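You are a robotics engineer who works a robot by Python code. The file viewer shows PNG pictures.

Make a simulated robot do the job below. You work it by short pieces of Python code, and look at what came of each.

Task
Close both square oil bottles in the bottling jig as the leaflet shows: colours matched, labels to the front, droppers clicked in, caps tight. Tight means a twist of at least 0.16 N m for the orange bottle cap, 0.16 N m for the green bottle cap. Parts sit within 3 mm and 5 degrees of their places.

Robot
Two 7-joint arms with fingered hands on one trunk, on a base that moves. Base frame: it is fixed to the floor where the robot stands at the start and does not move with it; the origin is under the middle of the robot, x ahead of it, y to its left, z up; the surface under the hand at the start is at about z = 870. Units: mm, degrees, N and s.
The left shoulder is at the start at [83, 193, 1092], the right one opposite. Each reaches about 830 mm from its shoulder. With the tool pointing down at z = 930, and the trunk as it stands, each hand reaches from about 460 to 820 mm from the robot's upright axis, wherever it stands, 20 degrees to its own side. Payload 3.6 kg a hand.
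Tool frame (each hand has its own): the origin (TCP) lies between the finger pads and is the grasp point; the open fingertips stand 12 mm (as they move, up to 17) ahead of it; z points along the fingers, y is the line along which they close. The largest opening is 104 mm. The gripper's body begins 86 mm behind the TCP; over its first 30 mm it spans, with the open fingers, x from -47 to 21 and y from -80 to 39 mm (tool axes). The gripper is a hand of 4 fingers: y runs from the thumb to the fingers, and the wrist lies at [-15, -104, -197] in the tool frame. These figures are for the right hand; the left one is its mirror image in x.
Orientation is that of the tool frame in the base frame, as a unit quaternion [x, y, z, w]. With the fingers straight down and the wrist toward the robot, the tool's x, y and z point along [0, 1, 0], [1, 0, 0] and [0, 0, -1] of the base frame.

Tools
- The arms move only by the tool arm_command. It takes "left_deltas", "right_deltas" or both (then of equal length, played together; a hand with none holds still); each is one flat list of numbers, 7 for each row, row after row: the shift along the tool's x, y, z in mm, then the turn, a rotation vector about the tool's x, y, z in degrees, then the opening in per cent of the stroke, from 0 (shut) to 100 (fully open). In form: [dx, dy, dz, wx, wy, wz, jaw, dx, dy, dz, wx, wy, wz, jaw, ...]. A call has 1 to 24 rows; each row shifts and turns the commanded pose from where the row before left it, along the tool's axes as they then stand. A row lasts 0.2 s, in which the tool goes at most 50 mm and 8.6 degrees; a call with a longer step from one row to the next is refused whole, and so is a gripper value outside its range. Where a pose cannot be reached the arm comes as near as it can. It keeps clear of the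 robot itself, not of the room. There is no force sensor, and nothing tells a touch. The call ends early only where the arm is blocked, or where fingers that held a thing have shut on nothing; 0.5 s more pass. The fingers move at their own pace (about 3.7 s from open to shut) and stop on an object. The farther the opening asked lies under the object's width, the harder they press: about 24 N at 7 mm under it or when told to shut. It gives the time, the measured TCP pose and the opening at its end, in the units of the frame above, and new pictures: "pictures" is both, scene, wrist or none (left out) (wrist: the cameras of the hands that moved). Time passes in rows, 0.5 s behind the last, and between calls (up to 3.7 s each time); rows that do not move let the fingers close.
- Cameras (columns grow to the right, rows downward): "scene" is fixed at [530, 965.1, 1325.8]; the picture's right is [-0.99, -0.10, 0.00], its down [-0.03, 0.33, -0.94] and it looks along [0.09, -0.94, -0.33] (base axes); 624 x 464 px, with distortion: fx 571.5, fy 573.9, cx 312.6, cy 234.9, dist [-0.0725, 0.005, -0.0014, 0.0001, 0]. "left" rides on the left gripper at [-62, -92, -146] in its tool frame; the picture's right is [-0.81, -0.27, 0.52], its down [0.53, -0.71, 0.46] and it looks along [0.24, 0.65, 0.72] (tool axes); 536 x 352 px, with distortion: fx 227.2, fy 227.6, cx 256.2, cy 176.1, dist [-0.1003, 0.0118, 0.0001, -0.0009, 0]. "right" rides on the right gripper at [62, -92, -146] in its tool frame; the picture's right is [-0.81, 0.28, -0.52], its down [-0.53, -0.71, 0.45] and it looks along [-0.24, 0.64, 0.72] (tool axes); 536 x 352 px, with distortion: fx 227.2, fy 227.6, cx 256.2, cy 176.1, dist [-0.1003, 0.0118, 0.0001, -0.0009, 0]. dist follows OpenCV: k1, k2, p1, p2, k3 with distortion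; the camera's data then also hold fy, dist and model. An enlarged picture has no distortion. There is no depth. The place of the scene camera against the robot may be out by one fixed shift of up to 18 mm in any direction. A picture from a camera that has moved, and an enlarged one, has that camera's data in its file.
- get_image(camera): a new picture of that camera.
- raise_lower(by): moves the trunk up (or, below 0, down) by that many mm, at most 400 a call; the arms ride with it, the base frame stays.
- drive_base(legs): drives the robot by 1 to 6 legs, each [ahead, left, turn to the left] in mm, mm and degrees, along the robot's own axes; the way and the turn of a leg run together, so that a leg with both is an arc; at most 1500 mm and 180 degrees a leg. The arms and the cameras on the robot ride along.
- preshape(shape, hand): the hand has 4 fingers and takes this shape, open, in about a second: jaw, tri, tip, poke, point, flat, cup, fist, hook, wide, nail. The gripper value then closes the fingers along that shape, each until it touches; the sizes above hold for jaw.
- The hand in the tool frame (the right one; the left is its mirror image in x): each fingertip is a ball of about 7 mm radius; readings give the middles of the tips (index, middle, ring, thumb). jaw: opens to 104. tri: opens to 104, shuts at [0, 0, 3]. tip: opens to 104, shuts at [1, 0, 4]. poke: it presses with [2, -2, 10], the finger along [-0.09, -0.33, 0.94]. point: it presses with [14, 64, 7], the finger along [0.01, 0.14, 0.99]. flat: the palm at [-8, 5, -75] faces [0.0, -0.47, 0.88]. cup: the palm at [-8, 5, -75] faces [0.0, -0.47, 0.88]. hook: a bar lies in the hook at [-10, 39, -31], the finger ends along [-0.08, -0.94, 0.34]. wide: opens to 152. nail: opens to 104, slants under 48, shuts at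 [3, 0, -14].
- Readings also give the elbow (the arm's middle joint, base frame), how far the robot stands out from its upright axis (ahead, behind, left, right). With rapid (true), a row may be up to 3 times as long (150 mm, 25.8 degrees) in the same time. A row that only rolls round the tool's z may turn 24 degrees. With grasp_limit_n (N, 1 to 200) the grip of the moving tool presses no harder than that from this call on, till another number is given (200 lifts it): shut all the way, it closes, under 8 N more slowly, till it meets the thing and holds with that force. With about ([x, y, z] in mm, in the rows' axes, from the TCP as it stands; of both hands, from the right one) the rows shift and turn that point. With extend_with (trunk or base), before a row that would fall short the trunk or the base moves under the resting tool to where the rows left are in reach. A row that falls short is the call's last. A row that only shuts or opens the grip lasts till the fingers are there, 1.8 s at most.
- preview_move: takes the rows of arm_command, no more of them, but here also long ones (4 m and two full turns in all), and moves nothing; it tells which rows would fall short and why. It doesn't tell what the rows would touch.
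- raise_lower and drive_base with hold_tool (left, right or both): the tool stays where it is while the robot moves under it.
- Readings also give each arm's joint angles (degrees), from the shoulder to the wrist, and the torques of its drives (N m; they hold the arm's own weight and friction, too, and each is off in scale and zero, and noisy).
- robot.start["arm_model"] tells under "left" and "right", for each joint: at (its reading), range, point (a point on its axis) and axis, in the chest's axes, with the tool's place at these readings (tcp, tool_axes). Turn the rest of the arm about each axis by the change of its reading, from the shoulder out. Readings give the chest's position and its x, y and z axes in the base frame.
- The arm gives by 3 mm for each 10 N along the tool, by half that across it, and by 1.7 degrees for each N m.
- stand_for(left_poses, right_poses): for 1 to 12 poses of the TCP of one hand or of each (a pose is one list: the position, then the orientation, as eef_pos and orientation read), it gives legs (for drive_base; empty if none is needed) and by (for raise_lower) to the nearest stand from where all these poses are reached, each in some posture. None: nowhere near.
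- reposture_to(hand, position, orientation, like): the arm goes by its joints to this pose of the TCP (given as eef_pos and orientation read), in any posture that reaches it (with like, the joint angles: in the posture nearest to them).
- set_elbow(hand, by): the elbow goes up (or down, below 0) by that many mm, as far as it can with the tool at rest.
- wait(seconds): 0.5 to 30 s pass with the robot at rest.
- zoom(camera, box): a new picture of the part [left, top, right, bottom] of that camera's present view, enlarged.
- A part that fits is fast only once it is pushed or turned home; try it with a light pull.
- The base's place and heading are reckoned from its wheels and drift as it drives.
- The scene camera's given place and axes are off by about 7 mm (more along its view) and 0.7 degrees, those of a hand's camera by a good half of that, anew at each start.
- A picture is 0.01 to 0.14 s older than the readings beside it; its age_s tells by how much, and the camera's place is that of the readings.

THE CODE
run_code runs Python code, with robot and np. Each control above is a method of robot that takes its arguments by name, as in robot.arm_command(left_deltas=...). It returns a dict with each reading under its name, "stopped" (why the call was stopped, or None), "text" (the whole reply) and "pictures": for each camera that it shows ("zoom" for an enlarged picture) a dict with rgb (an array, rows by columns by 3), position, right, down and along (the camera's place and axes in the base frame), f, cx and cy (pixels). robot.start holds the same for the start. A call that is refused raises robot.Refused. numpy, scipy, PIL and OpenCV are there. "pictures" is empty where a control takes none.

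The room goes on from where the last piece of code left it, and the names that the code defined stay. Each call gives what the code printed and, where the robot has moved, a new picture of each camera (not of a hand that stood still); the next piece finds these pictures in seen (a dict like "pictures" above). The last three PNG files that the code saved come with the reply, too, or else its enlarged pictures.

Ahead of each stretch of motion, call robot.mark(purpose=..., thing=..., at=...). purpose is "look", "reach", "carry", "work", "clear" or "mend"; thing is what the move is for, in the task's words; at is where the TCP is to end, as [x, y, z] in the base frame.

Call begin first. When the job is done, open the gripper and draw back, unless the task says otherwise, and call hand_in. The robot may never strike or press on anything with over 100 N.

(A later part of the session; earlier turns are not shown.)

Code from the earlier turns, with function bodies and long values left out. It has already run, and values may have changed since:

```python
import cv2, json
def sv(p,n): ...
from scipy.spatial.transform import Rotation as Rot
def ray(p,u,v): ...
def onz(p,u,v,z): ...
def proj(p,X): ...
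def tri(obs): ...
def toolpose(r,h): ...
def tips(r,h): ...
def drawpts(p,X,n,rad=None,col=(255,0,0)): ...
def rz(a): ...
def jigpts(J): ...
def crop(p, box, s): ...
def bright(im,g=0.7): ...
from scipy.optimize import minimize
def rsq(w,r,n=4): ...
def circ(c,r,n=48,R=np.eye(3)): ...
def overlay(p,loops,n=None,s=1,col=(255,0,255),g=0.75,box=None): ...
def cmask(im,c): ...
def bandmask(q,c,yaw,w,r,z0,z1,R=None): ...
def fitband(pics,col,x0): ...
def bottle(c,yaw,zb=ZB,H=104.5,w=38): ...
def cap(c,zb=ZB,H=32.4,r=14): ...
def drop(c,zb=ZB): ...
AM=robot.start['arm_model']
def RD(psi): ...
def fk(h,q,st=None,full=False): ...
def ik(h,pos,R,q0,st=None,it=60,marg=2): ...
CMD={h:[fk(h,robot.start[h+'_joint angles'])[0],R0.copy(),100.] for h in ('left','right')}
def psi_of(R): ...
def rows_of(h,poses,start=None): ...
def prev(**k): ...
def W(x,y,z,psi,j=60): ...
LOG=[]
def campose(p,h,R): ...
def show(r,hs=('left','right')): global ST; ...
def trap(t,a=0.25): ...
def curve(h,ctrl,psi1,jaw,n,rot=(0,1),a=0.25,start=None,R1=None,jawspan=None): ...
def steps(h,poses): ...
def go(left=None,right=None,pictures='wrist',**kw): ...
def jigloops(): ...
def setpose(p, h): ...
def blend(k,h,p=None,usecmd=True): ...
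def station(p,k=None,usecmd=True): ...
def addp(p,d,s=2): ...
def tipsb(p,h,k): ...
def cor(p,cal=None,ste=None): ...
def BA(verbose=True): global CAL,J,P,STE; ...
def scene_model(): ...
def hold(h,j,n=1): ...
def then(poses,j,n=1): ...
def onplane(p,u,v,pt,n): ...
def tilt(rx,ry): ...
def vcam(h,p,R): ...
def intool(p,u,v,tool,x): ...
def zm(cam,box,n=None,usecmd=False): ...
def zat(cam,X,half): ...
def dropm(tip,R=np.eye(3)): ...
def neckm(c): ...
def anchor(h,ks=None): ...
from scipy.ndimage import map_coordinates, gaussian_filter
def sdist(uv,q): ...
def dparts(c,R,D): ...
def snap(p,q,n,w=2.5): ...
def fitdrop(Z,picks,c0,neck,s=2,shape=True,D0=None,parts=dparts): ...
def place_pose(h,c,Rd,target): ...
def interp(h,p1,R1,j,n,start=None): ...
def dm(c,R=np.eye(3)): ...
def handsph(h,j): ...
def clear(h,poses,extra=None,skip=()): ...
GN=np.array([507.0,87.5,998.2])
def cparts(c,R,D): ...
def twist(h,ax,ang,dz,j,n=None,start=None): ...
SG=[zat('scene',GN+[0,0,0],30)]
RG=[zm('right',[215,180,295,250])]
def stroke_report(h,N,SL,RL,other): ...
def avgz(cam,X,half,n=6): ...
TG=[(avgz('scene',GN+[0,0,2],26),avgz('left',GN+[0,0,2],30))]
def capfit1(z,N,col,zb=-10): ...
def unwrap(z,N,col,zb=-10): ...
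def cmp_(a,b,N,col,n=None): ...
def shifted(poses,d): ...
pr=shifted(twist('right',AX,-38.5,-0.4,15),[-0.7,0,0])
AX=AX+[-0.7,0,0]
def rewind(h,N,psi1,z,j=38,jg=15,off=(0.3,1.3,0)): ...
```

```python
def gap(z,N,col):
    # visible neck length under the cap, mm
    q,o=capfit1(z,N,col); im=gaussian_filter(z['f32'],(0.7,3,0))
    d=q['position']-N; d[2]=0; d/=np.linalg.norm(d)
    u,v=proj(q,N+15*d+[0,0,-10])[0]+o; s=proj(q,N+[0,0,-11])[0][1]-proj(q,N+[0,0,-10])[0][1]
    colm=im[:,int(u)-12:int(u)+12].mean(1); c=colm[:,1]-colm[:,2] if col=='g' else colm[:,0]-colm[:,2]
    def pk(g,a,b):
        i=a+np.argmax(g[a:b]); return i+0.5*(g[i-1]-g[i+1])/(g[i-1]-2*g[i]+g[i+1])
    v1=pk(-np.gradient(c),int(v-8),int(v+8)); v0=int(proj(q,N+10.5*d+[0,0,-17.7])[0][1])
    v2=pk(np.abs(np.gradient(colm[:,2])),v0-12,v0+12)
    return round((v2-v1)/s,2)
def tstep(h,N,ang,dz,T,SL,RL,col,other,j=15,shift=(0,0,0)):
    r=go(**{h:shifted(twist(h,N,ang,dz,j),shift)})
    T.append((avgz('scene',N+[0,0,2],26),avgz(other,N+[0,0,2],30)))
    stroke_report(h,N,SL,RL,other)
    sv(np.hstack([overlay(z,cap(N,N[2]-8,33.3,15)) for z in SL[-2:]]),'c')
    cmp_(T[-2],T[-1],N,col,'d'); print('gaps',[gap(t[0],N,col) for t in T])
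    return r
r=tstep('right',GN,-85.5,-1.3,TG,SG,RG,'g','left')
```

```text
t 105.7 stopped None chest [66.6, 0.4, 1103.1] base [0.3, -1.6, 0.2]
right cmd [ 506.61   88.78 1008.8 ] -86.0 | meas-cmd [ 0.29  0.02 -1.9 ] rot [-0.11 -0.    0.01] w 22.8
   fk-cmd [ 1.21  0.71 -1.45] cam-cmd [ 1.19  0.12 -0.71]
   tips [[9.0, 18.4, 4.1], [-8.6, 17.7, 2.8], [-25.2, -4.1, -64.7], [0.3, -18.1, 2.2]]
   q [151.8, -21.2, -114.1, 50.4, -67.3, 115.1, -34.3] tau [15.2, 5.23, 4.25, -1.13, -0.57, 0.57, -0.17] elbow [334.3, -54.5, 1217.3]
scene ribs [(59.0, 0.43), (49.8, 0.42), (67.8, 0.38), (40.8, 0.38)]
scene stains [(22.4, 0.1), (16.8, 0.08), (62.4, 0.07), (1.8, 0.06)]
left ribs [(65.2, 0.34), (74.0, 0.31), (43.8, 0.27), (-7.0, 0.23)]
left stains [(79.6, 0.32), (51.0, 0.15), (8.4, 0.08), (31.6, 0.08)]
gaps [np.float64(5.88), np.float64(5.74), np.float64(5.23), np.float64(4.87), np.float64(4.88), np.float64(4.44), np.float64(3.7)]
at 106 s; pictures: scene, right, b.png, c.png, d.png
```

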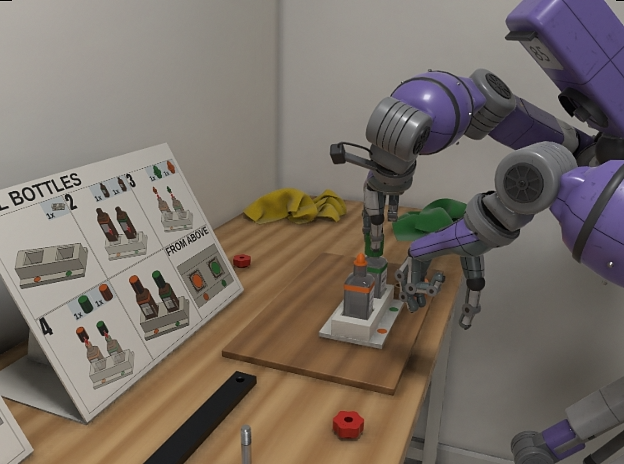

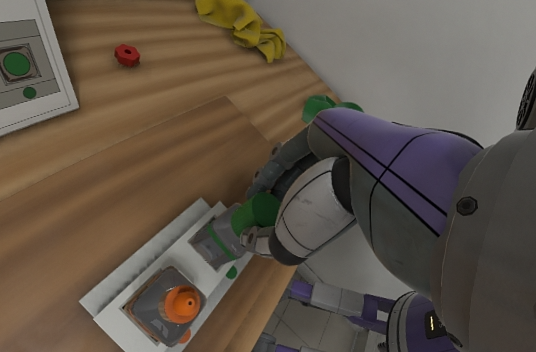

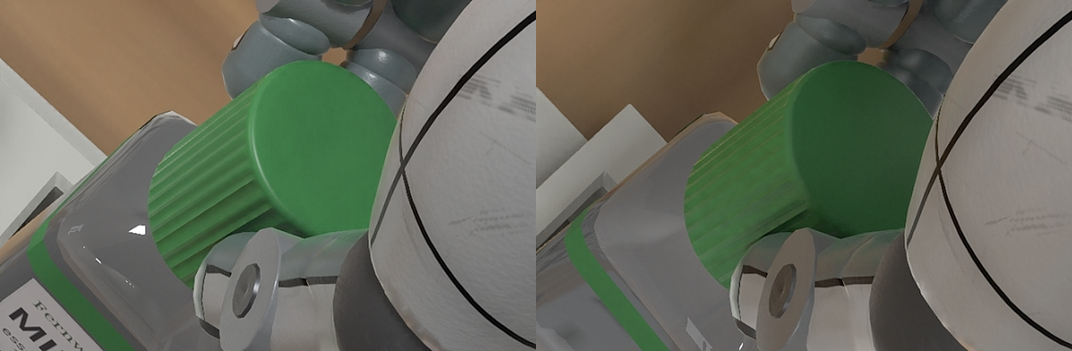

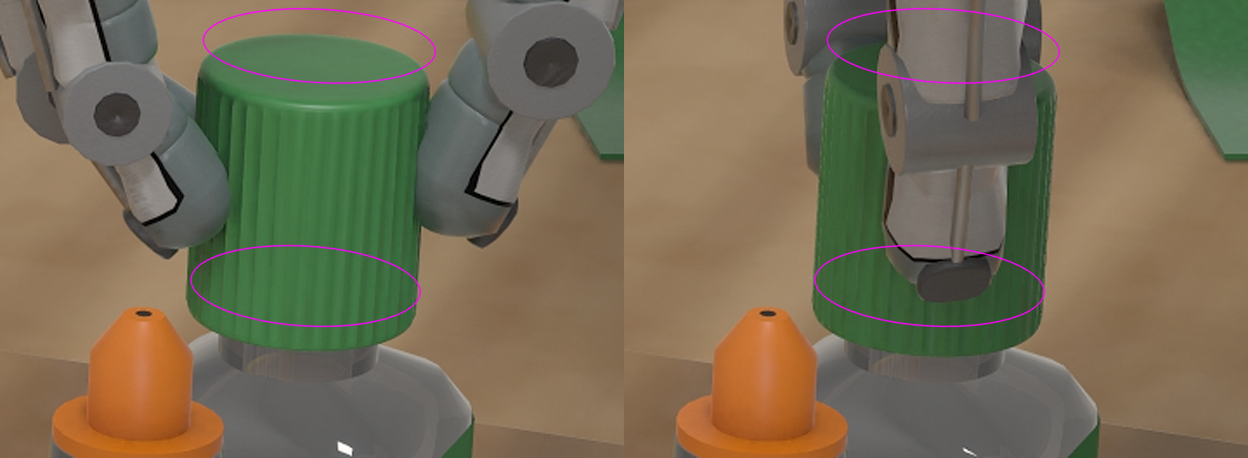

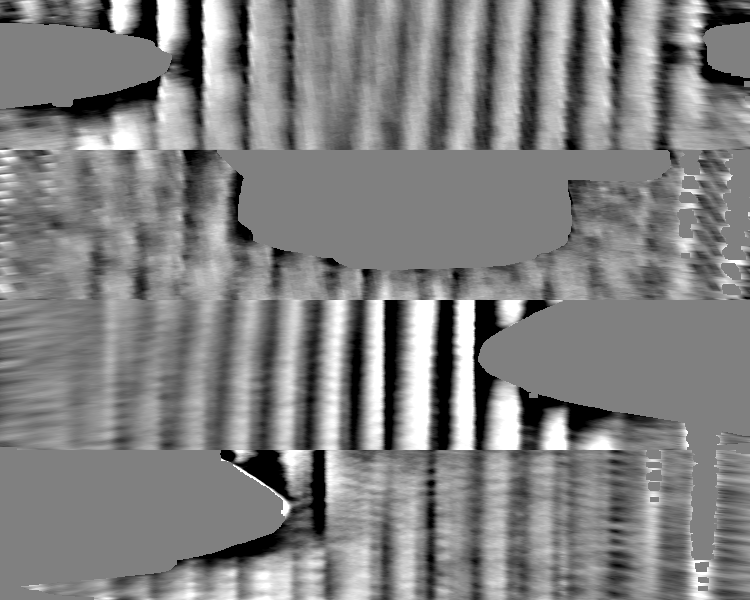

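```python
CMD['right'][0]=CMD['right'][0]+[0.4,0,-1.0]
r=go(right=rewind('right',GN,58,1008.5))
TG.append((avgz('scene',GN+[0,0,2],26),avgz('left',GN+[0,0,2],30)))
stroke_report('right',GN,SG,RG,'left')
r=tstep('right',GN,-67.5,-1.3,TG,SG,RG,'g','left')
```

```text
t 112.2 stopped None chest [66.5, 0.5, 1102.9] base [0.3, -1.6, 0.2]
right cmd [ 506.57   86.24 1008.5 ] 58.0 | meas-cmd [ 0.43  1.86 -0.6 ] rot [ 0.16 -0.28 -0.27] w 20.7
   fk-cmd [-0.03  1.32 -0.88] cam-cmd [-1.1   0.55  1.23]
   tips [[9.6, 17.6, 3.9], [-9.2, 17.8, 3.5], [-25.0, -6.7, -61.2], [0.1, -19.1, 3.1]]
   q [136.6, 22.0, -86.3, 98.6, -90.0, 61.9, -157.2] tau [15.78, 1.73, 8.58, 0.35, -0.53, -0.13, -0.12] elbow [372.1, -286.5, 1162.2]
t 114.3 stopped None chest [66.7, 0.5, 1102.9] base [0.3, -1.6, 0.2]
right cmd [ 505.67   87.42 1007.2 ] -9.5 | meas-cmd [0.13 0.18 0.4 ] rot [ 0.24 -0.1  -0.07] w 20.4
   fk-cmd [ 1.2   0.29 -0.12] cam-cmd [-0.4   0.05  1.13]
   tips [[9.6, 17.6, 3.9], [-9.2, 17.8, 3.5], [-24.6, -4.3, -65.6], [-0.2, -19.2, 2.0]]
   q [147.8, 6.4, -95.6, 97.9, -102.7, 90.4, -79.5] tau [13.88, 2.34, 6.78, -0.03, -0.28, 0.36, -0.16] elbow [371.1, -198.0, 1221.9]
scene ribs [(11.2, 0.54), (78.0, 0.36), (19.6, 0.34), (29.2, 0.3)]
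scene stains [(10.0, 0.18), (7.0, 0.17), (-1.6, 0.14), (38.4, 0.14)]
left ribs [(30.6, 0.47), (21.8, 0.46), (12.6, 0.42), (39.6, 0.39)]
left stains [(76.2, 0.09), (58.2, 0.08), (4.4, 0.06), (-4.8, 0.05)]
gaps [np.float64(5.88), np.float64(5.74), np.float64(5.23), np.float64(4.87), np.float64(4.88), np.float64(4.44), np.float64(3.7), np.float64(3.66), np.float64(3.16)]
at 114 s; pictures: scene, right, b.png, c.png, d.png
```

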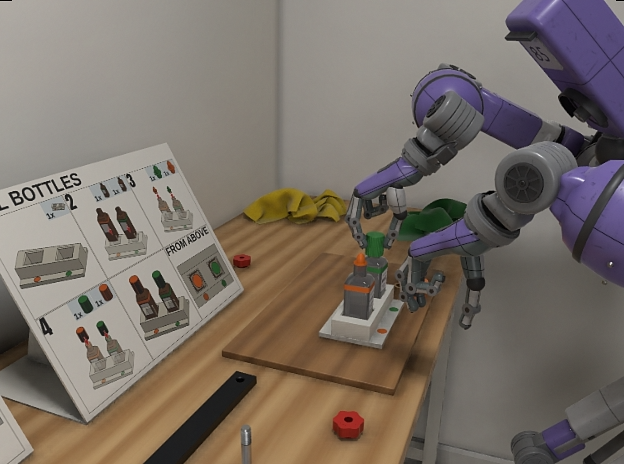

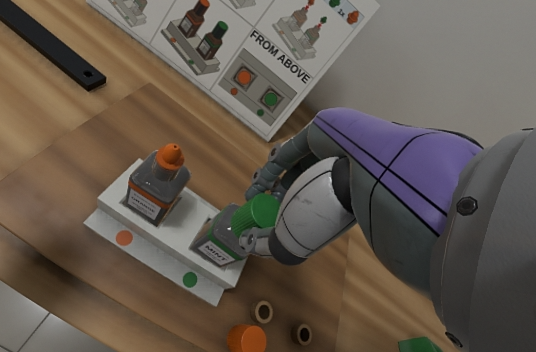

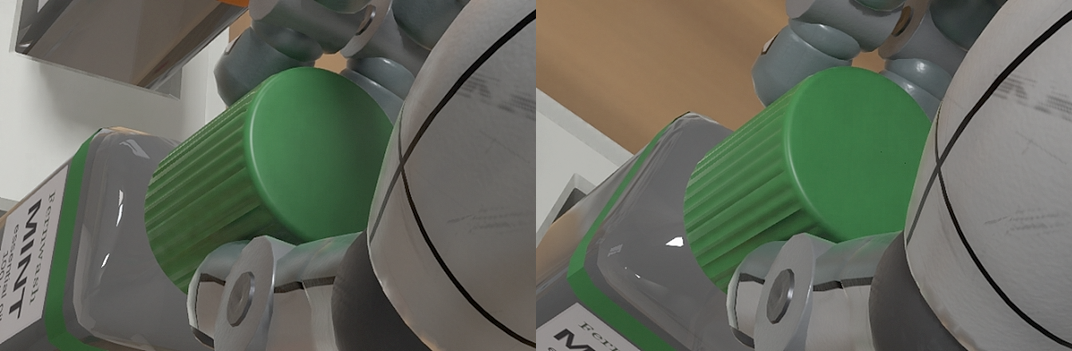

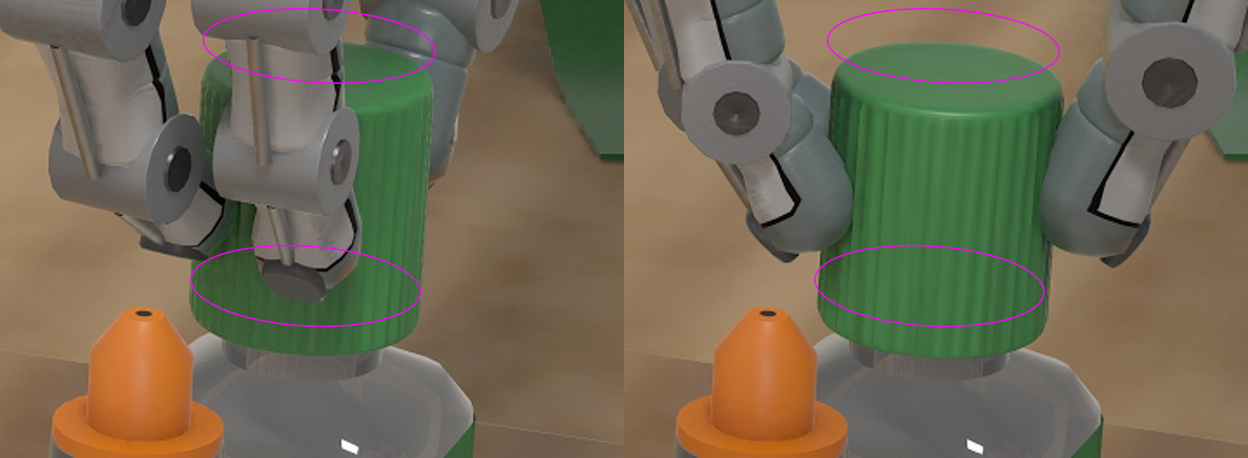

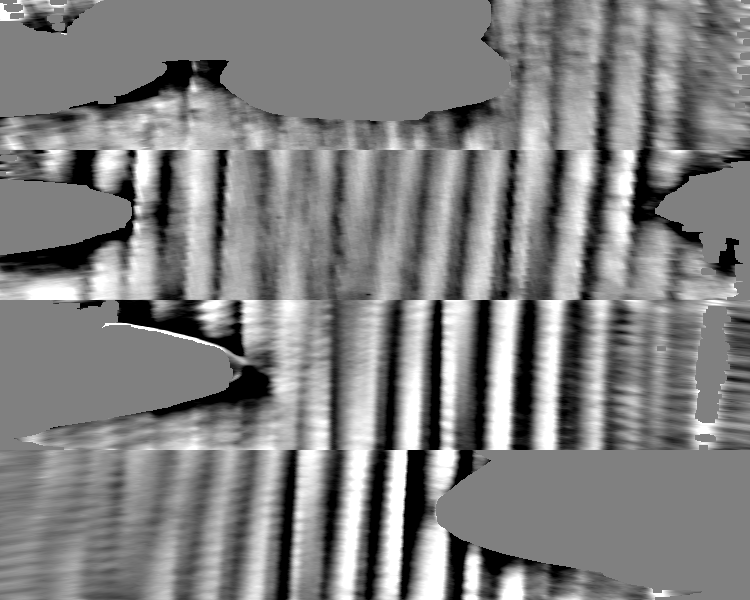

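```python
r=tstep('right',GN,-76.5,-0.6,TG,SG,RG,'g','left')
```

```text
t 116.8 stopped None chest [66.5, 0.3, 1102.9] base [0.3, -1.6, 0.2]
right cmd [ 506.61   88.78 1006.6 ] -86.0 | meas-cmd [ 0.69 -1.38 -0.5 ] rot [ 0.   -0.11  0.01] w 21.1
   fk-cmd [ 0.4   0.76 -0.32] cam-cmd [0.57 0.02 0.48]
   tips [[8.5, 16.5, 4.0], [-10.1, 17.2, 3.5], [-24.6, -4.3, -65.6], [-0.2, -19.2, 2.0]]
   q [151.5, -21.0, -113.5, 50.7, -67.8, 115.3, -33.9] tau [14.08, 4.41, 4.56, -0.76, -0.13, 0.16, -0.13] elbow [336.9, -56.4, 1217.2]
scene ribs [(40.6, 0.4), (57.4, 0.38), (75.0, 0.32), (66.4, 0.28)]
scene stains [(12.4, 0.05), (4.8, 0.04), (30.6, 0.03), (37.6, 0.03)]
left ribs [(55.0, 0.3), (47.6, 0.29), (27.6, 0.27), (37.4, 0.24)]
left stains [(69.0, 0.2), (49.6, 0.17), (39.2, 0.15), (56.0, 0.14)]
gaps [np.float64(5.88), np.float64(5.74), np.float64(5.23), np.float64(4.87), np.float64(4.88), np.float64(4.44), np.float64(3.7), np.float64(3.66), np.float64(3.16), np.float64(6.36)]
at 117 s; pictures: scene, right, b.png, c.png, d.png
```

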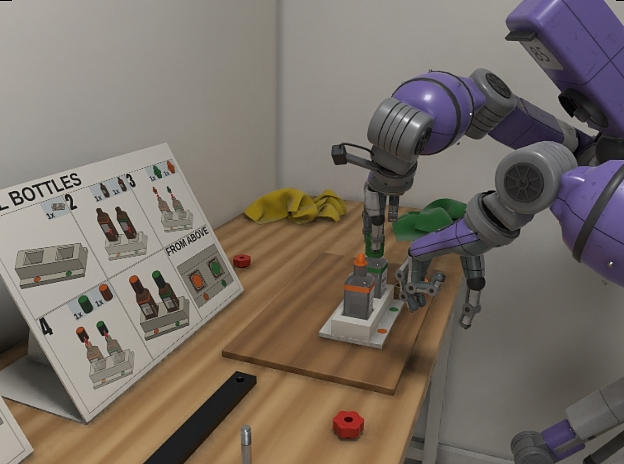

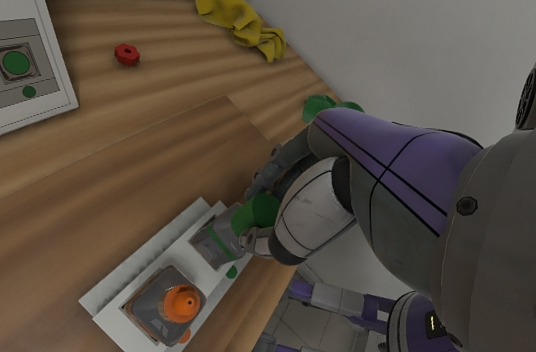

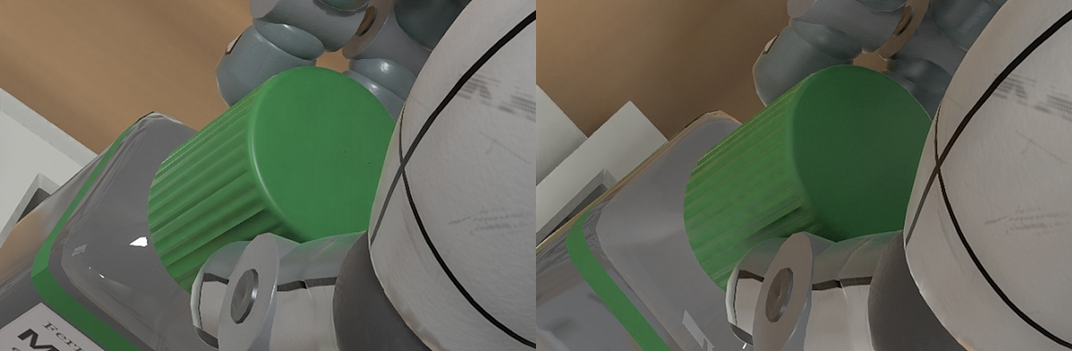

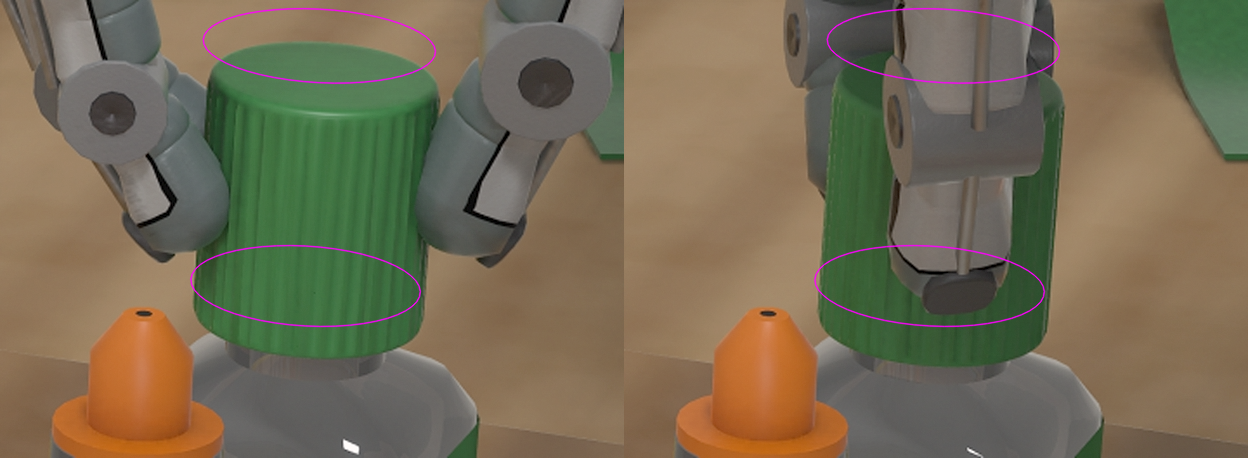

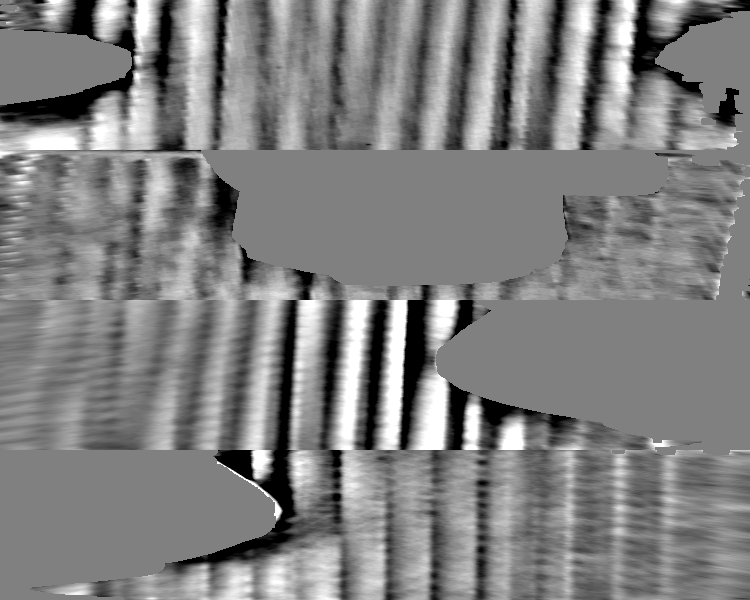

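```python
capfit1.__defaults__=(-13,);unwrap.__defaults__=(-13,)
def gap(z,N,col):
    q,o=capfit1(z,N,col,-13); im=gaussian_filter(z['f32'],(0.7,3,0))
    d=q['position']-N; d[2]=0; d/=np.linalg.norm(d)
    u,v=proj(q,N+15*d+[0,0,-13])[0]+o; s=proj(q,N+[0,0,-11])[0][1]-proj(q,N+[0,0,-10])[0][1]
    colm=im[:,int(u)-12:int(u)+12].mean(1); c=colm[:,1]-colm[:,2] if col=='g' else colm[:,0]-colm[:,2]
    def pk(g,a,b):
        i=a+np.argmax(g[a:b]); return i+0.5*(g[i-1]-g[i+1])/(g[i-1]-2*g[i]+g[i+1])
    v0=int(proj(q,N+10.5*d+[0,0,-17.7])[0][1]); vv=np.where(c[:v0]>15)[0].max()
    v1=pk(-np.gradient(c),vv-6,vv+6)
    v2=pk(np.abs(np.gradient(colm[:,2])),max(v0-12,int(v1)+6),v0+12)
    return round(float((v2-v1)/s),2)
r=go(right=rewind('right',GN+[0.3,0,0],50,1007))
TG.append((avgz('scene',GN+[0,0,2],26),avgz('left',GN+[0,0,2],30)))
stroke_report('right',GN,SG,RG,'left')
r=tstep('right',GN,-49.5,-0.7,TG,SG,RG,'g','left')
```

```text
t 122.9 stopped None chest [66.6, 0.2, 1101.8] base [0.3, -1.6, 0.2]
right cmd [ 506.69   86.31 1007.  ] 50.0 | meas-cmd [ 0.81 -0.71 -1.4 ] rot [ 0.18 -0.19  0.01] w 22.9
   fk-cmd [ 0.64  0.27 -3.16] cam-cmd [-0.7   1.29 -0.36]
   tips [[8.7, 19.1, 4.0], [-8.9, 18.9, 3.3], [-24.7, -7.0, -61.1], [0.9, -18.4, 2.7]]
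   q [137.9, 21.7, -87.8, 100.8, -94.9, 63.0, -145.9] tau [16.13, 1.4, 9.12, 0.12, -0.55, -0.29, -0.1] elbow [372.7, -278.3, 1172.5]
t 124.8 stopped None chest [66.6, 0.5, 1101.6] base [0.3, -1.6, 0.2]
right cmd [ 505.9    86.96 1006.3 ] 0.5 | meas-cmd [-1.3   0.14 -2.1 ] rot [ 0.08 -0.24  0.31] w 21.2
   fk-cmd [ 0.43  1.2  -2.59] cam-cmd [-0.81  1.86  0.51]
   tips [[9.9, 16.5, 2.9], [-7.8, 18.8, 3.7], [-24.8, -4.0, -66.0], [-4.5, -18.2, 2.1]]
   q [146.4, 9.8, -94.5, 101.0, -104.9, 85.4, -88.3] tau [15.42, 3.61, 7.34, -1.08, -0.83, 0.73, 0.01] elbow [369.6, -217.5, 1210.0]
scene ribs [(25.2, 0.57), (44.4, 0.56), (35.0, 0.47), (16.0, 0.45)]
scene stains [(50.8, 0.31), (-1.4, 0.14), (75.2, 0.14), (8.0, 0.13)]
left ribs [(-0.8, 0.54), (8.4, 0.5), (26.8, 0.44), (17.8, 0.41)]
left stains [(32.0, 0.07), (25.0, 0.06), (-0.2, 0.05), (-9.4, 0.05)]
gaps [5.88, 5.74, 5.23, 4.87, 4.88, 4.44, 3.7, 3.66, 3.16, 2.42, 2.5, 2.37]
at 125 s; pictures: scene, right, b.png, c.png, d.png
```

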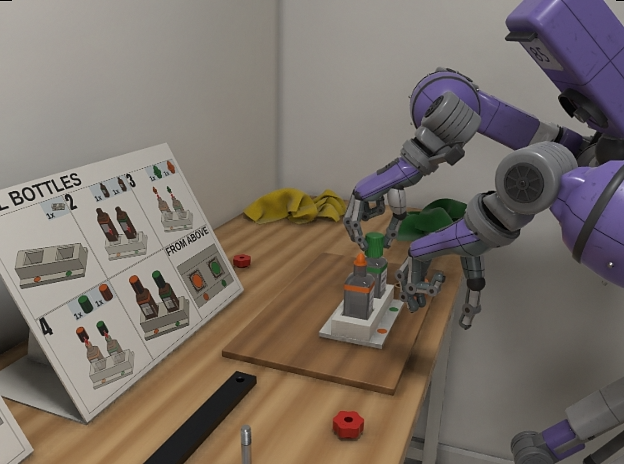

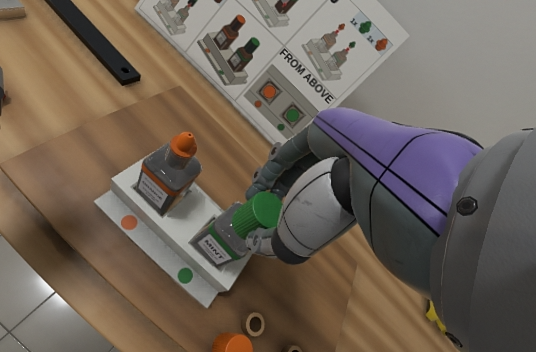

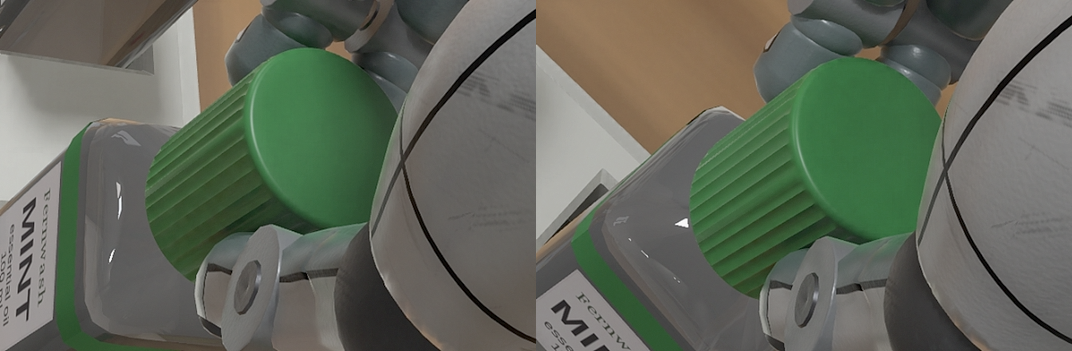

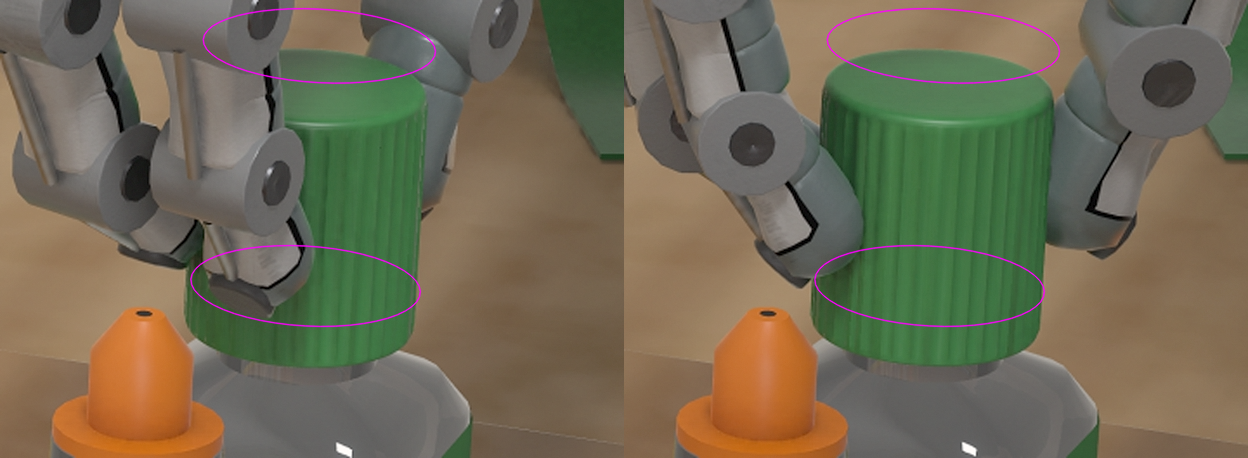

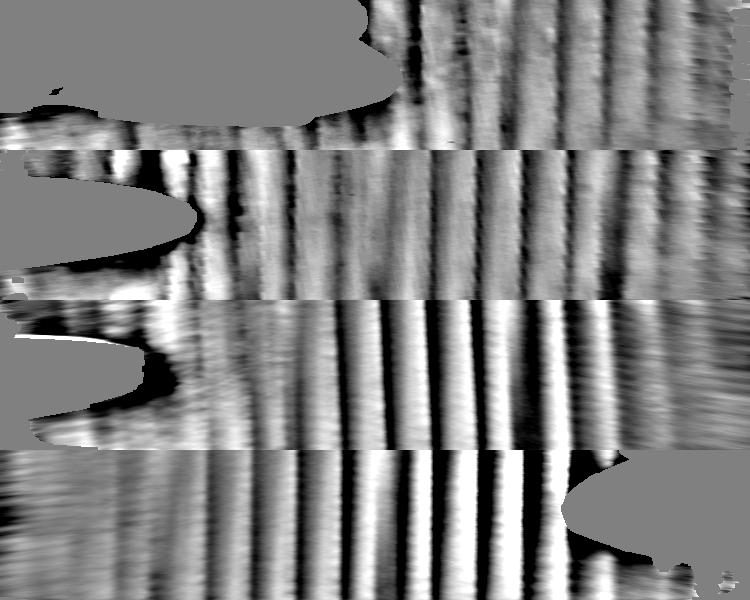

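```python
def frames(h,q,st):
    m=AM[h];R=np.eye(3);Rs=[];C=np.array(st['chest axes']).T
    for i in range(7):
        a=np.array(m['axis'][i]);a=a/np.linalg.norm(a);R=R@cv2.Rodrigues(a*np.radians(q[i]-m['at'][i]))[0];Rs.append(C@R)
    return Rs
def regress(h,r):
    q=r[h+'_joint angles'];p,Rt,O,A=fk(h,q,r,True);Rs=frames(h,q,r);Y=np.zeros((7,28))
    for i in range(7):
        for k in range(i,7): Y[i,3*k:3*k+3]=np.cross([0,0,1.],A[i])@Rs[k]
        Y[i,21+i]=1
    Jm=np.r_[np.cross(A,(p-O)/1000).T,A.T]
    return Y,Jm
def wrenches(h,free,ks):
    SD=np.array([.35,.3,.3,.3,.08,.08,.04])
    Ys=[regress(h,LOG[k][0])[0] for k in free];ts=[np.array(LOG[k][0][h+'_joint torques']) for k in free]
    pri=np.r_[[20]*12,[2]*9,SD]
    A_=np.vstack([Y/SD[:,None] for Y in Ys]+[np.diag(1/pri)]);b=np.r_[np.concatenate([t/SD for t in ts]),np.zeros(28)]
    th=np.linalg.lstsq(A_,b,rcond=None)[0]; rs=np.array([t-Y@th for Y,t in zip(Ys,ts)]);print('resid sd',rs.std(0))
    SD=rs.std(0)*1.1
    for k in ks:
        r=LOG[k][0];Y,Jm=regress(h,r);e=np.array(r[h+'_joint torques'])-Y@th
        A_=np.vstack([Jm.T/SD[:,None],np.diag(1/np.array([5,5,10,.15,.15,1]))]);w=np.linalg.lstsq(A_,np.r_[e/SD,np.zeros(6)],rcond=None)[0]
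        Rb=blend(k,h,r['pictures'].get(h),False)[1]
        print(k,r['t'],'psi',round(psi_of(LOG[k][1][h][1])),'F',w[:3].round(1),'M',w[3:].round(2),'sd Mz',np.sqrt(np.linalg.inv(A_.T@A_)[5,5]).round(2),'yaw lag',np.degrees(Rot.from_matrix(Rb@LOG[k][1][h][1].T).as_rotvec())[2].round(2),'thumb x',r[h+'_fingertips'][3][0])
print([(k,LOG[k][0]['t']) for k in range(len(LOG))])
FREE_R=[k for k in range(len(LOG)) if LOG[k][0]['t']<=67.1 and LOG[k][0]['t'] not in (8.2,11.7,13.2,38.7,43.3,55.5,56.8)]
wrenches('right',FREE_R,range(26,len(LOG)))
```

```text
[(0, 1.8), (1, 5.4), (2, 8.2), (3, 11.7), (4, 13.2), (5, 17.1), (6, 22.0), (7, 23.6), (8, 29.1), (9, 31.9), (10, 34.5), (11, 35.5), (12, 37.2), (13, 38.7), (14, 40.4), (15, 43.3), (16, 45.2), (17, 48.2), (18, 49.8), (19, 52.9), (20, 54.3), (21, 55.5), (22, 56.8), (23, 58.9), (24, 61.8), (25, 63.7), (26, 67.0), (27, 68.8), (28, 72.7), (29, 79.1), (30, 83.1), (31, 89.0), (32, 90.8), (33, 92.8), (34, 94.2), (35, 100.7), (36, 102.7), (37, 105.7), (38, 112.2), (39, 114.3), (40, 116.8), (41, 122.9), (42, 124.8)]
resid sd [0.3  0.24 0.2  0.22 0.05 0.04 0.04]
26 67.0 psi 58 F [ 0.2 -0.  -0.6] M [0.08 0.06 0.01] sd Mz 0.08 yaw lag -0.3 thumb x 0.1
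27 68.8 psi 58 F [ 0.2  0.2 -4.1] M [0.06 0.07 0.06] sd Mz 0.08 yaw lag 0.2 thumb x 0.1
28 72.7 psi -85 F [ 0.   0.5 -4.2] M [-0.11  0.03  0.02] sd Mz 0.09 yaw lag -0.05 thumb x 0.1
29 79.1 psi 58 F [-0.4 -0.4  0.2] M [-0.08  0.08  0.06] sd Mz 0.08 yaw lag -0.36 thumb x 0.3
30 83.1 psi -85 F [-0.7 -0.6 -0.6] M [-0.05  0.02  0.03] sd Mz 0.09 yaw lag -0.05 thumb x -0.6
31 89.0 psi 45 F [-0.1 -0.2  0.7] M [-0.01  0.08  0.03] sd Mz 0.08 yaw lag 0.13 thumb x 0.5
32 90.8 psi 10 F [ 0.8  0.5 -0. ] M [ 0.03 -0.05 -0.05] sd Mz 0.07 yaw lag -0.31 thumb x 0.5
33 92.8 psi -49 F [ 0.9 -0.1 -0.2] M [-0.05 -0.11  0.02] sd Mz 0.09 yaw lag -0.24 thumb x 0.5
34 94.2 psi -87 F [ 1.2 -0.6  0.6] M [0.06 0.02 0.06] sd Mz 0.09 yaw lag -0.0 thumb x 1.1
35 100.7 psi 58 F [-0.7 -0.8  2.3] M [ 0.01 -0.01  0.01] sd Mz 0.08 yaw lag -0.27 thumb x 0.3
36 102.7 psi 0 F [ 0.2 -0.1  0.8] M [-0.17  0.02 -0.04] sd Mz 0.07 yaw lag -0.21 thumb x 0.3
37 105.7 psi -86 F [-0.2 -0.6  0.1] M [ 0.01 -0.    0.11] sd Mz 0.08 yaw lag 0.02 thumb x 0.3
38 112.2 psi 58 F [ 0.3 -1.  -0.3] M [0.06 0.09 0.07] sd Mz 0.08 yaw lag -0.32 thumb x 0.1
39 114.3 psi -9 F [-0.7 -0.3 -2.3] M [-0.1   0.06 -0.05] sd Mz 0.08 yaw lag -0.06 thumb x -0.2
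40 116.8 psi -86 F [-0.6  1.  -2.4] M [ 0.05  0.02 -0.03] sd Mz 0.08 yaw lag -0.02 thumb x -0.2
41 122.9 psi 50 F [ 0.2 -0.3  1. ] M [-0.01  0.12  0.07] sd Mz 0.08 yaw lag -0.07 thumb x 0.9
42 124.8 psi 1 F [ 0.9 -1.9  0.7] M [-0.04  0.12 -0.22] sd Mz 0.07 yaw lag 0.31 thumb x -4.5
at 125 s; pictures: none, as the robot has not moved
```

```python
r=tstep('right',GN,-13.5,-0.5,TG,SG,RG,'g','left')
wrenches('right',FREE_R,range(41,len(LOG)))
```

```text
t 125.8 stopped None chest [66.6, 0.6, 1102.1] base [0.3, -1.6, 0.2]
right cmd [ 505.8    87.23 1005.8 ] -13.0 | meas-cmd [ 0.1   1.37 -1.3 ] rot [ 0.32 -0.04  0.41] w 21.4
   fk-cmd [ 0.7   1.59 -2.08] cam-cmd [ 0.06  2.23 -0.5 ]
   tips [[9.4, 16.7, 3.5], [-7.7, 20.2, 3.0], [-24.8, -4.0, -66.0], [-3.3, -17.8, 2.8]]
   q [148.2, 5.1, -96.4, 96.7, -101.7, 91.4, -76.9] tau [15.1, 4.19, 6.27, -1.17, -0.71, 0.94, 0.14] elbow [367.4, -191.0, 1223.0]
scene ribs [(7.0, 0.78), (16.2, 0.49), (25.4, 0.4), (-2.2, 0.35)]
scene stains [(9.2, 0.34), (11.2, 0.34), (24.2, 0.09), (33.8, 0.08)]
left ribs [(7.6, 0.91), (16.8, 0.78), (25.8, 0.75), (-1.6, 0.67)]
left stains [(25.8, 0.26), (7.6, 0.23), (20.4, 0.2), (16.8, 0.19)]
gaps [5.88, 5.74, 5.23, 4.87, 4.88, 4.44, 3.7, 3.66, 3.16, 2.42, 2.5, 2.37, 2.3]
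resid sd [0.3  0.24 0.2  0.22 0.05 0.04 0.04]
41 122.9 psi 50 F [ 0.2 -0.3  1. ] M [-0.01  0.12  0.07] sd Mz 0.08 yaw lag -0.07 thumb x 0.9
42 124.8 psi 1 F [ 0.9 -1.9  0.7] M [-0.04  0.12 -0.22] sd Mz 0.07 yaw lag 0.31 thumb x -4.5
43 125.8 psi -13 F [ 1.2 -2.1 -0.6] M [-0.04  0.1  -0.39] sd Mz 0.08 yaw lag 0.41 thumb x -3.3
at 126 s; pictures: scene, right, b.png, c.png, d.png
```

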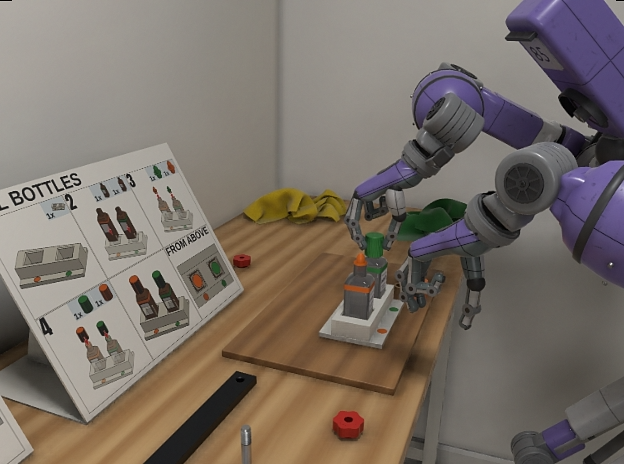

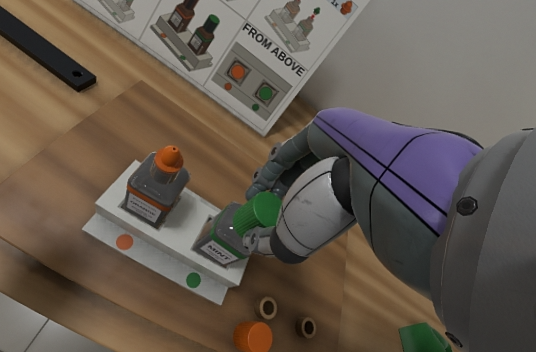

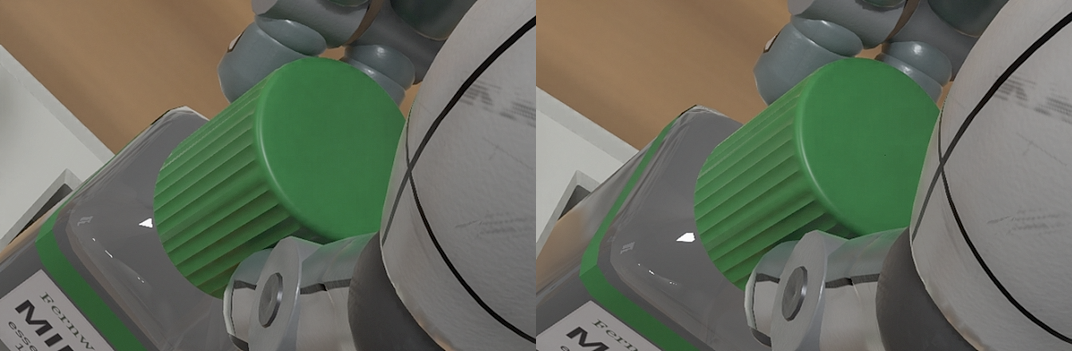

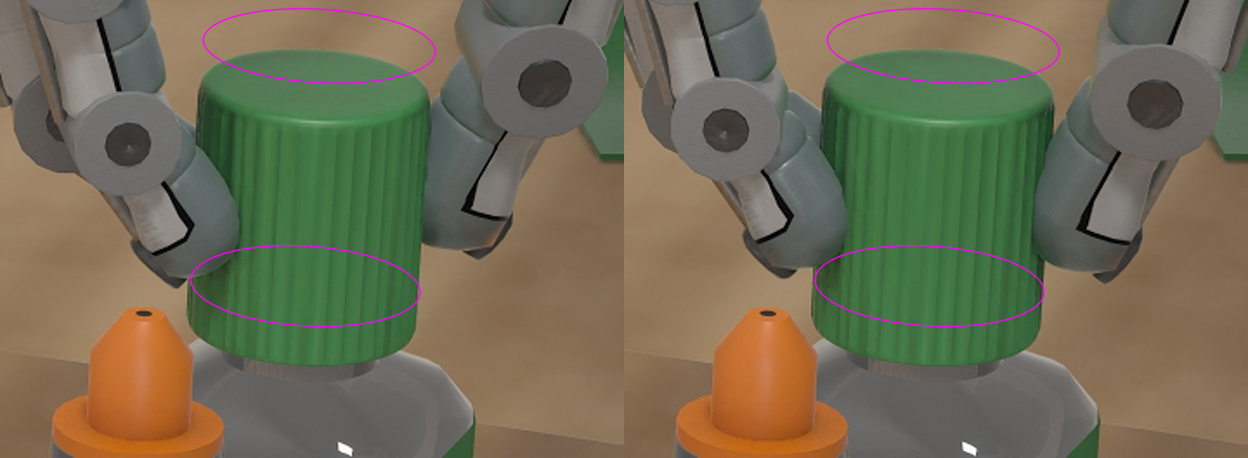

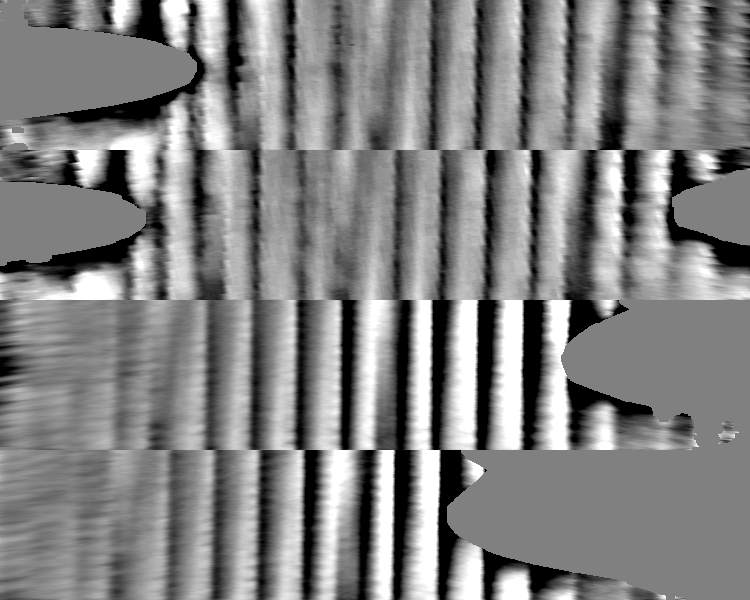

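```python
def bottleyaw(N,col,cams=('right','left','scene'),names='abc',yaw0=-17):
    out=[]
    for cm,n in zip(cams,names):
        z=zat(cm,N+[0,0,-45],50); q=cor(z)
        x0=np.array([N[0],N[1],yaw0,0.])
        mk=lambda x:bandmask(q,x[:2],x[2],39.6,4.2,N[2]-36.6+x[3],N[2]-29.3+x[3])
        roi=cv2.dilate((mk(x0)>0).astype(np.uint8),np.ones((21,21))); m=cmask(z['rgb'],col)*roi
        f=lambda x:(cv2.GaussianBlur(mk(x)-m,(0,0),1)**2).sum()+3*x[3]**2
        s=minimize(f,x0,method='Nelder-Mead',options=dict(initial_simplex=np.r_[[x0],x0+np.diag([1,1,3,1])],maxfev=300,xatol=.03,fatol=.1))
        print(cm,'centre',s.x[:2],'yaw to jig',round(s.x[2]-J[2],1),'dz',round(s.x[3],1),'err',round(s.fun))
        o=rsq(39.6,4.2)@rz(s.x[2]).T+[s.x[0],s.x[1],N[2]+s.x[3]]
        overlay(z,[o+[0,0,-36.6],o+[0,0,-29.3]]+jigloops(),n,2); out.append(z)
    return out
Zb=bottleyaw(GN,'g')
```

```text
right centre [507.36  88.11] yaw to jig -4.9 dz 0.2 err 105
left centre [507.65  88.1 ] yaw to jig -5.3 dz -0.3 err 88
scene centre [506.99  87.74] yaw to jig -3.3 dz 0.3 err 2175
at 126 s; pictures: a.png, b.png, c.png
```

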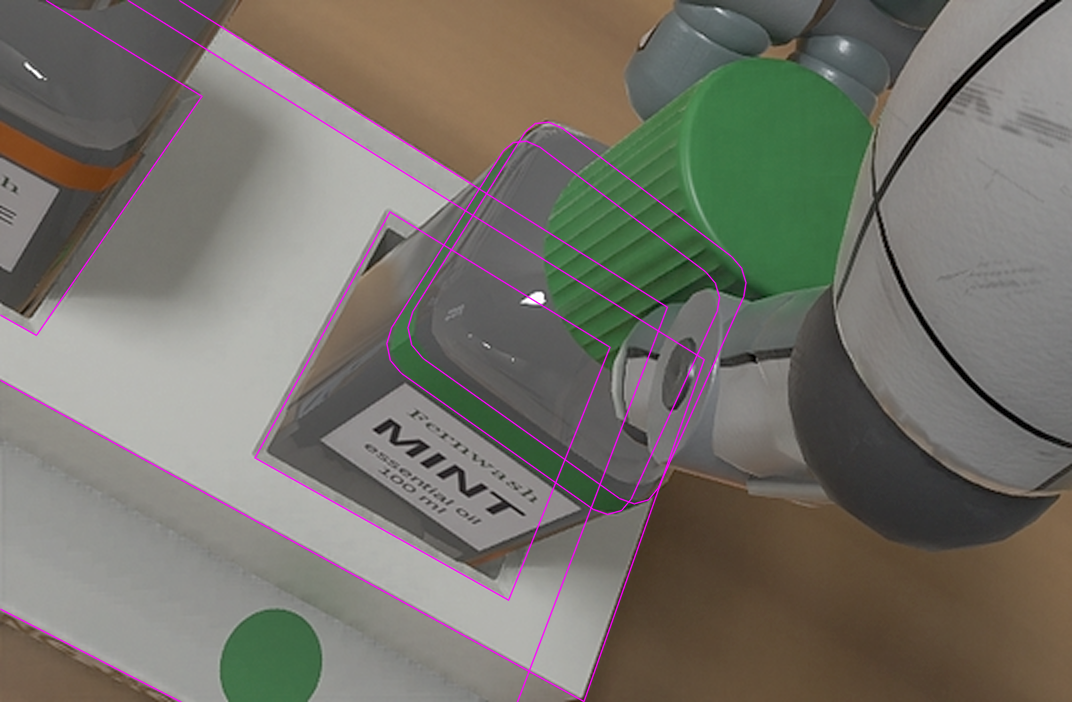

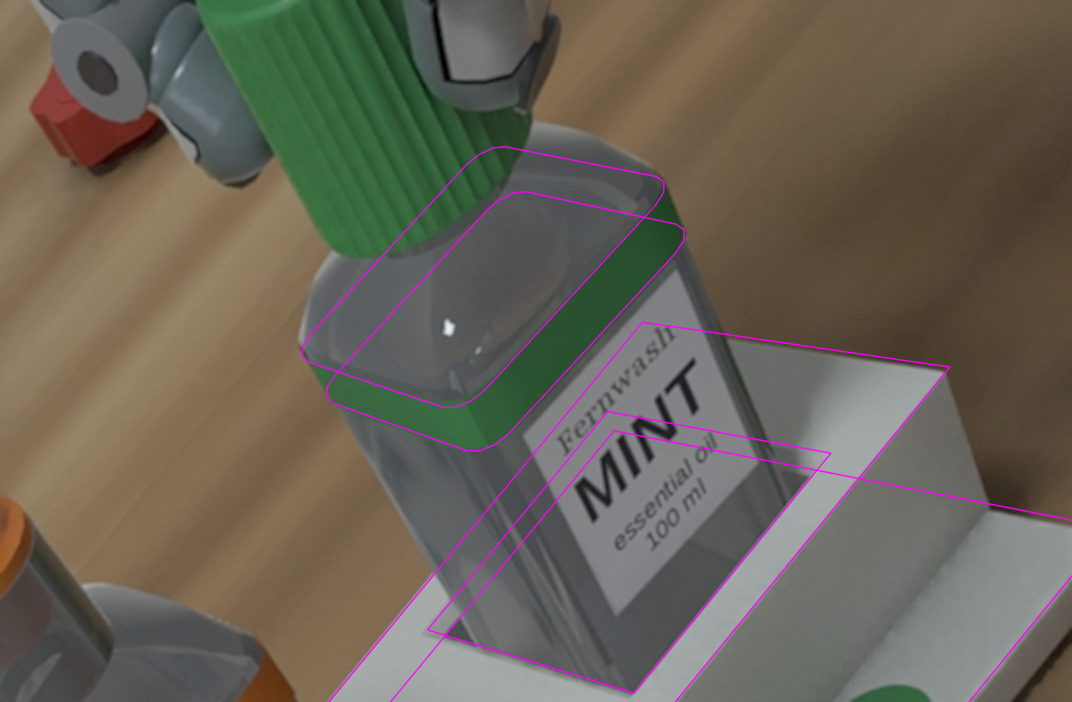

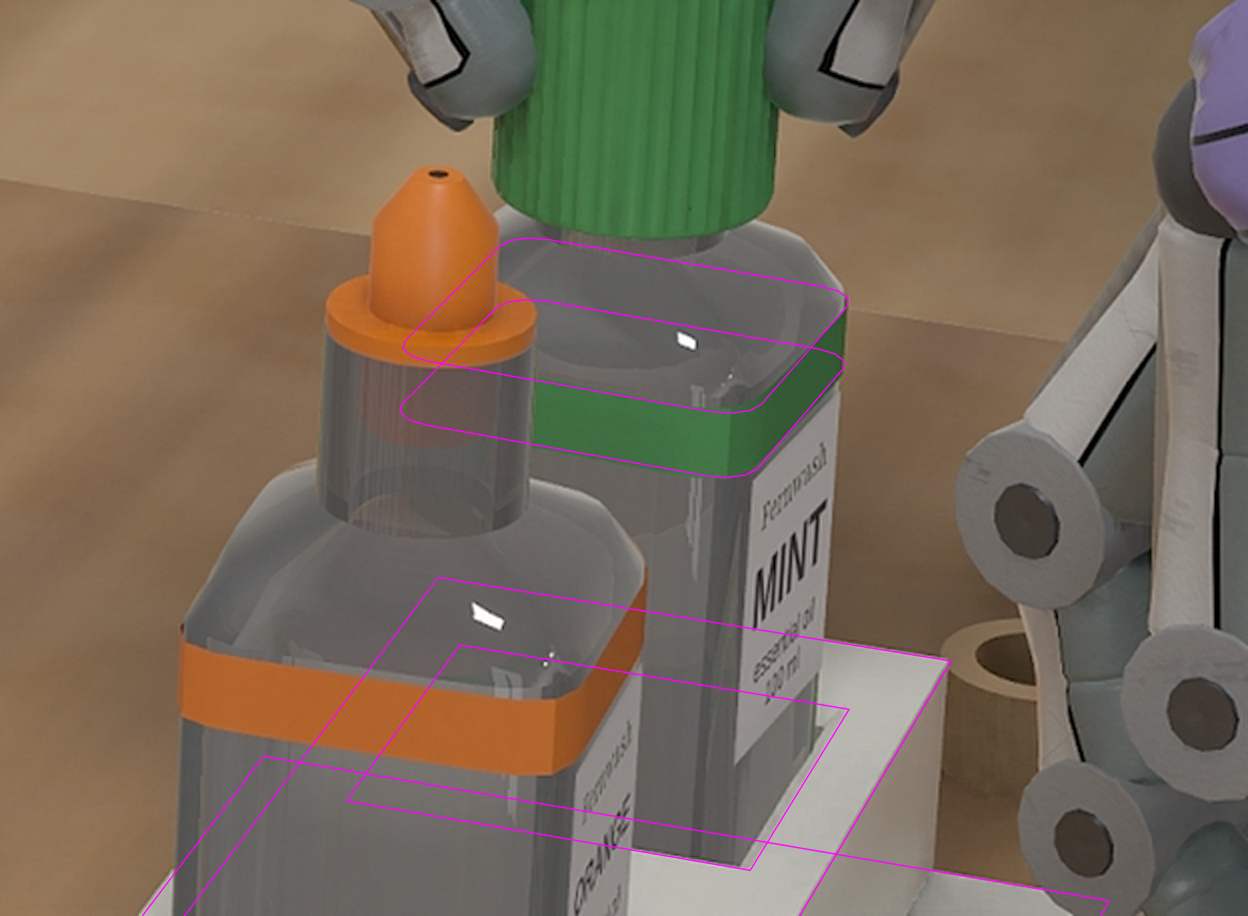

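```python
robot.mark(purpose='work',thing='green bottle',at=CMD['right'][0].round(1).tolist())
r=go(right=twist('right',GN,18,0.5,15))
Zb=bottleyaw(GN,'g',('right','left'))
wrenches('right',FREE_R,range(43,len(LOG)))
TG.append((avgz('scene',GN+[0,0,2],26),avgz('left',GN+[0,0,2],30)));cmp_(TG[-2],TG[-1],GN,'g')
```

```text
t 127.1 stopped None chest [66.6, -0.1, 1102.1] base [0.3, -1.6, 0.2]
right cmd [ 505.94   86.88 1006.3 ] 5.0 | meas-cmd [ 0.76 -1.58 -2.6 ] rot [-0.07 -0.25 -0.06] w 21.4
   fk-cmd [ 0.62 -0.62 -2.96] cam-cmd [ 0.68  0.4  -1.42]
   tips [[8.8, 18.0, 3.3], [-9.1, 17.6, 2.8], [-24.8, -4.0, -66.0], [4.6, -17.5, 3.2]]
   q [146.6, 11.2, -95.0, 102.0, -104.8, 82.5, -92.1] tau [14.17, 1.97, 8.5, -0.5, -0.77, -0.18, 0.14] elbow [370.7, -225.9, 1213.8]
right centre [507.35  88.59] yaw to jig -4.8 dz -0.3 err 59
left centre [507.64  88.44] yaw to jig -5.0 dz -0.2 err 71
resid sd [0.3  0.24 0.2  0.22 0.05 0.04 0.04]
43 125.8 psi -13 F [ 1.2 -2.1 -0.6] M [-0.04  0.1  -0.39] sd Mz 0.08 yaw lag 0.41 thumb x -3.3
44 127.1 psi 5 F [ 0.5  2.  -0.2] M [-0.01  0.06 -0.2 ] sd Mz 0.07 yaw lag -0.01 thumb x 4.6
scene ribs [(-0.4, 0.8), (-9.8, 0.54), (8.8, 0.36), (18.2, 0.33)]
scene stains [(-0.2, 0.35), (-6.0, 0.3), (-7.4, 0.3), (8.0, 0.07)]
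left ribs [(-0.2, 0.93), (-9.2, 0.77), (8.8, 0.66), (27.0, 0.63)]
left stains [(-5.4, 0.35), (1.2, 0.28), (66.6, 0.07), (26.6, 0.04)]
at 127 s; pictures: scene, right, a.png, b.png
```

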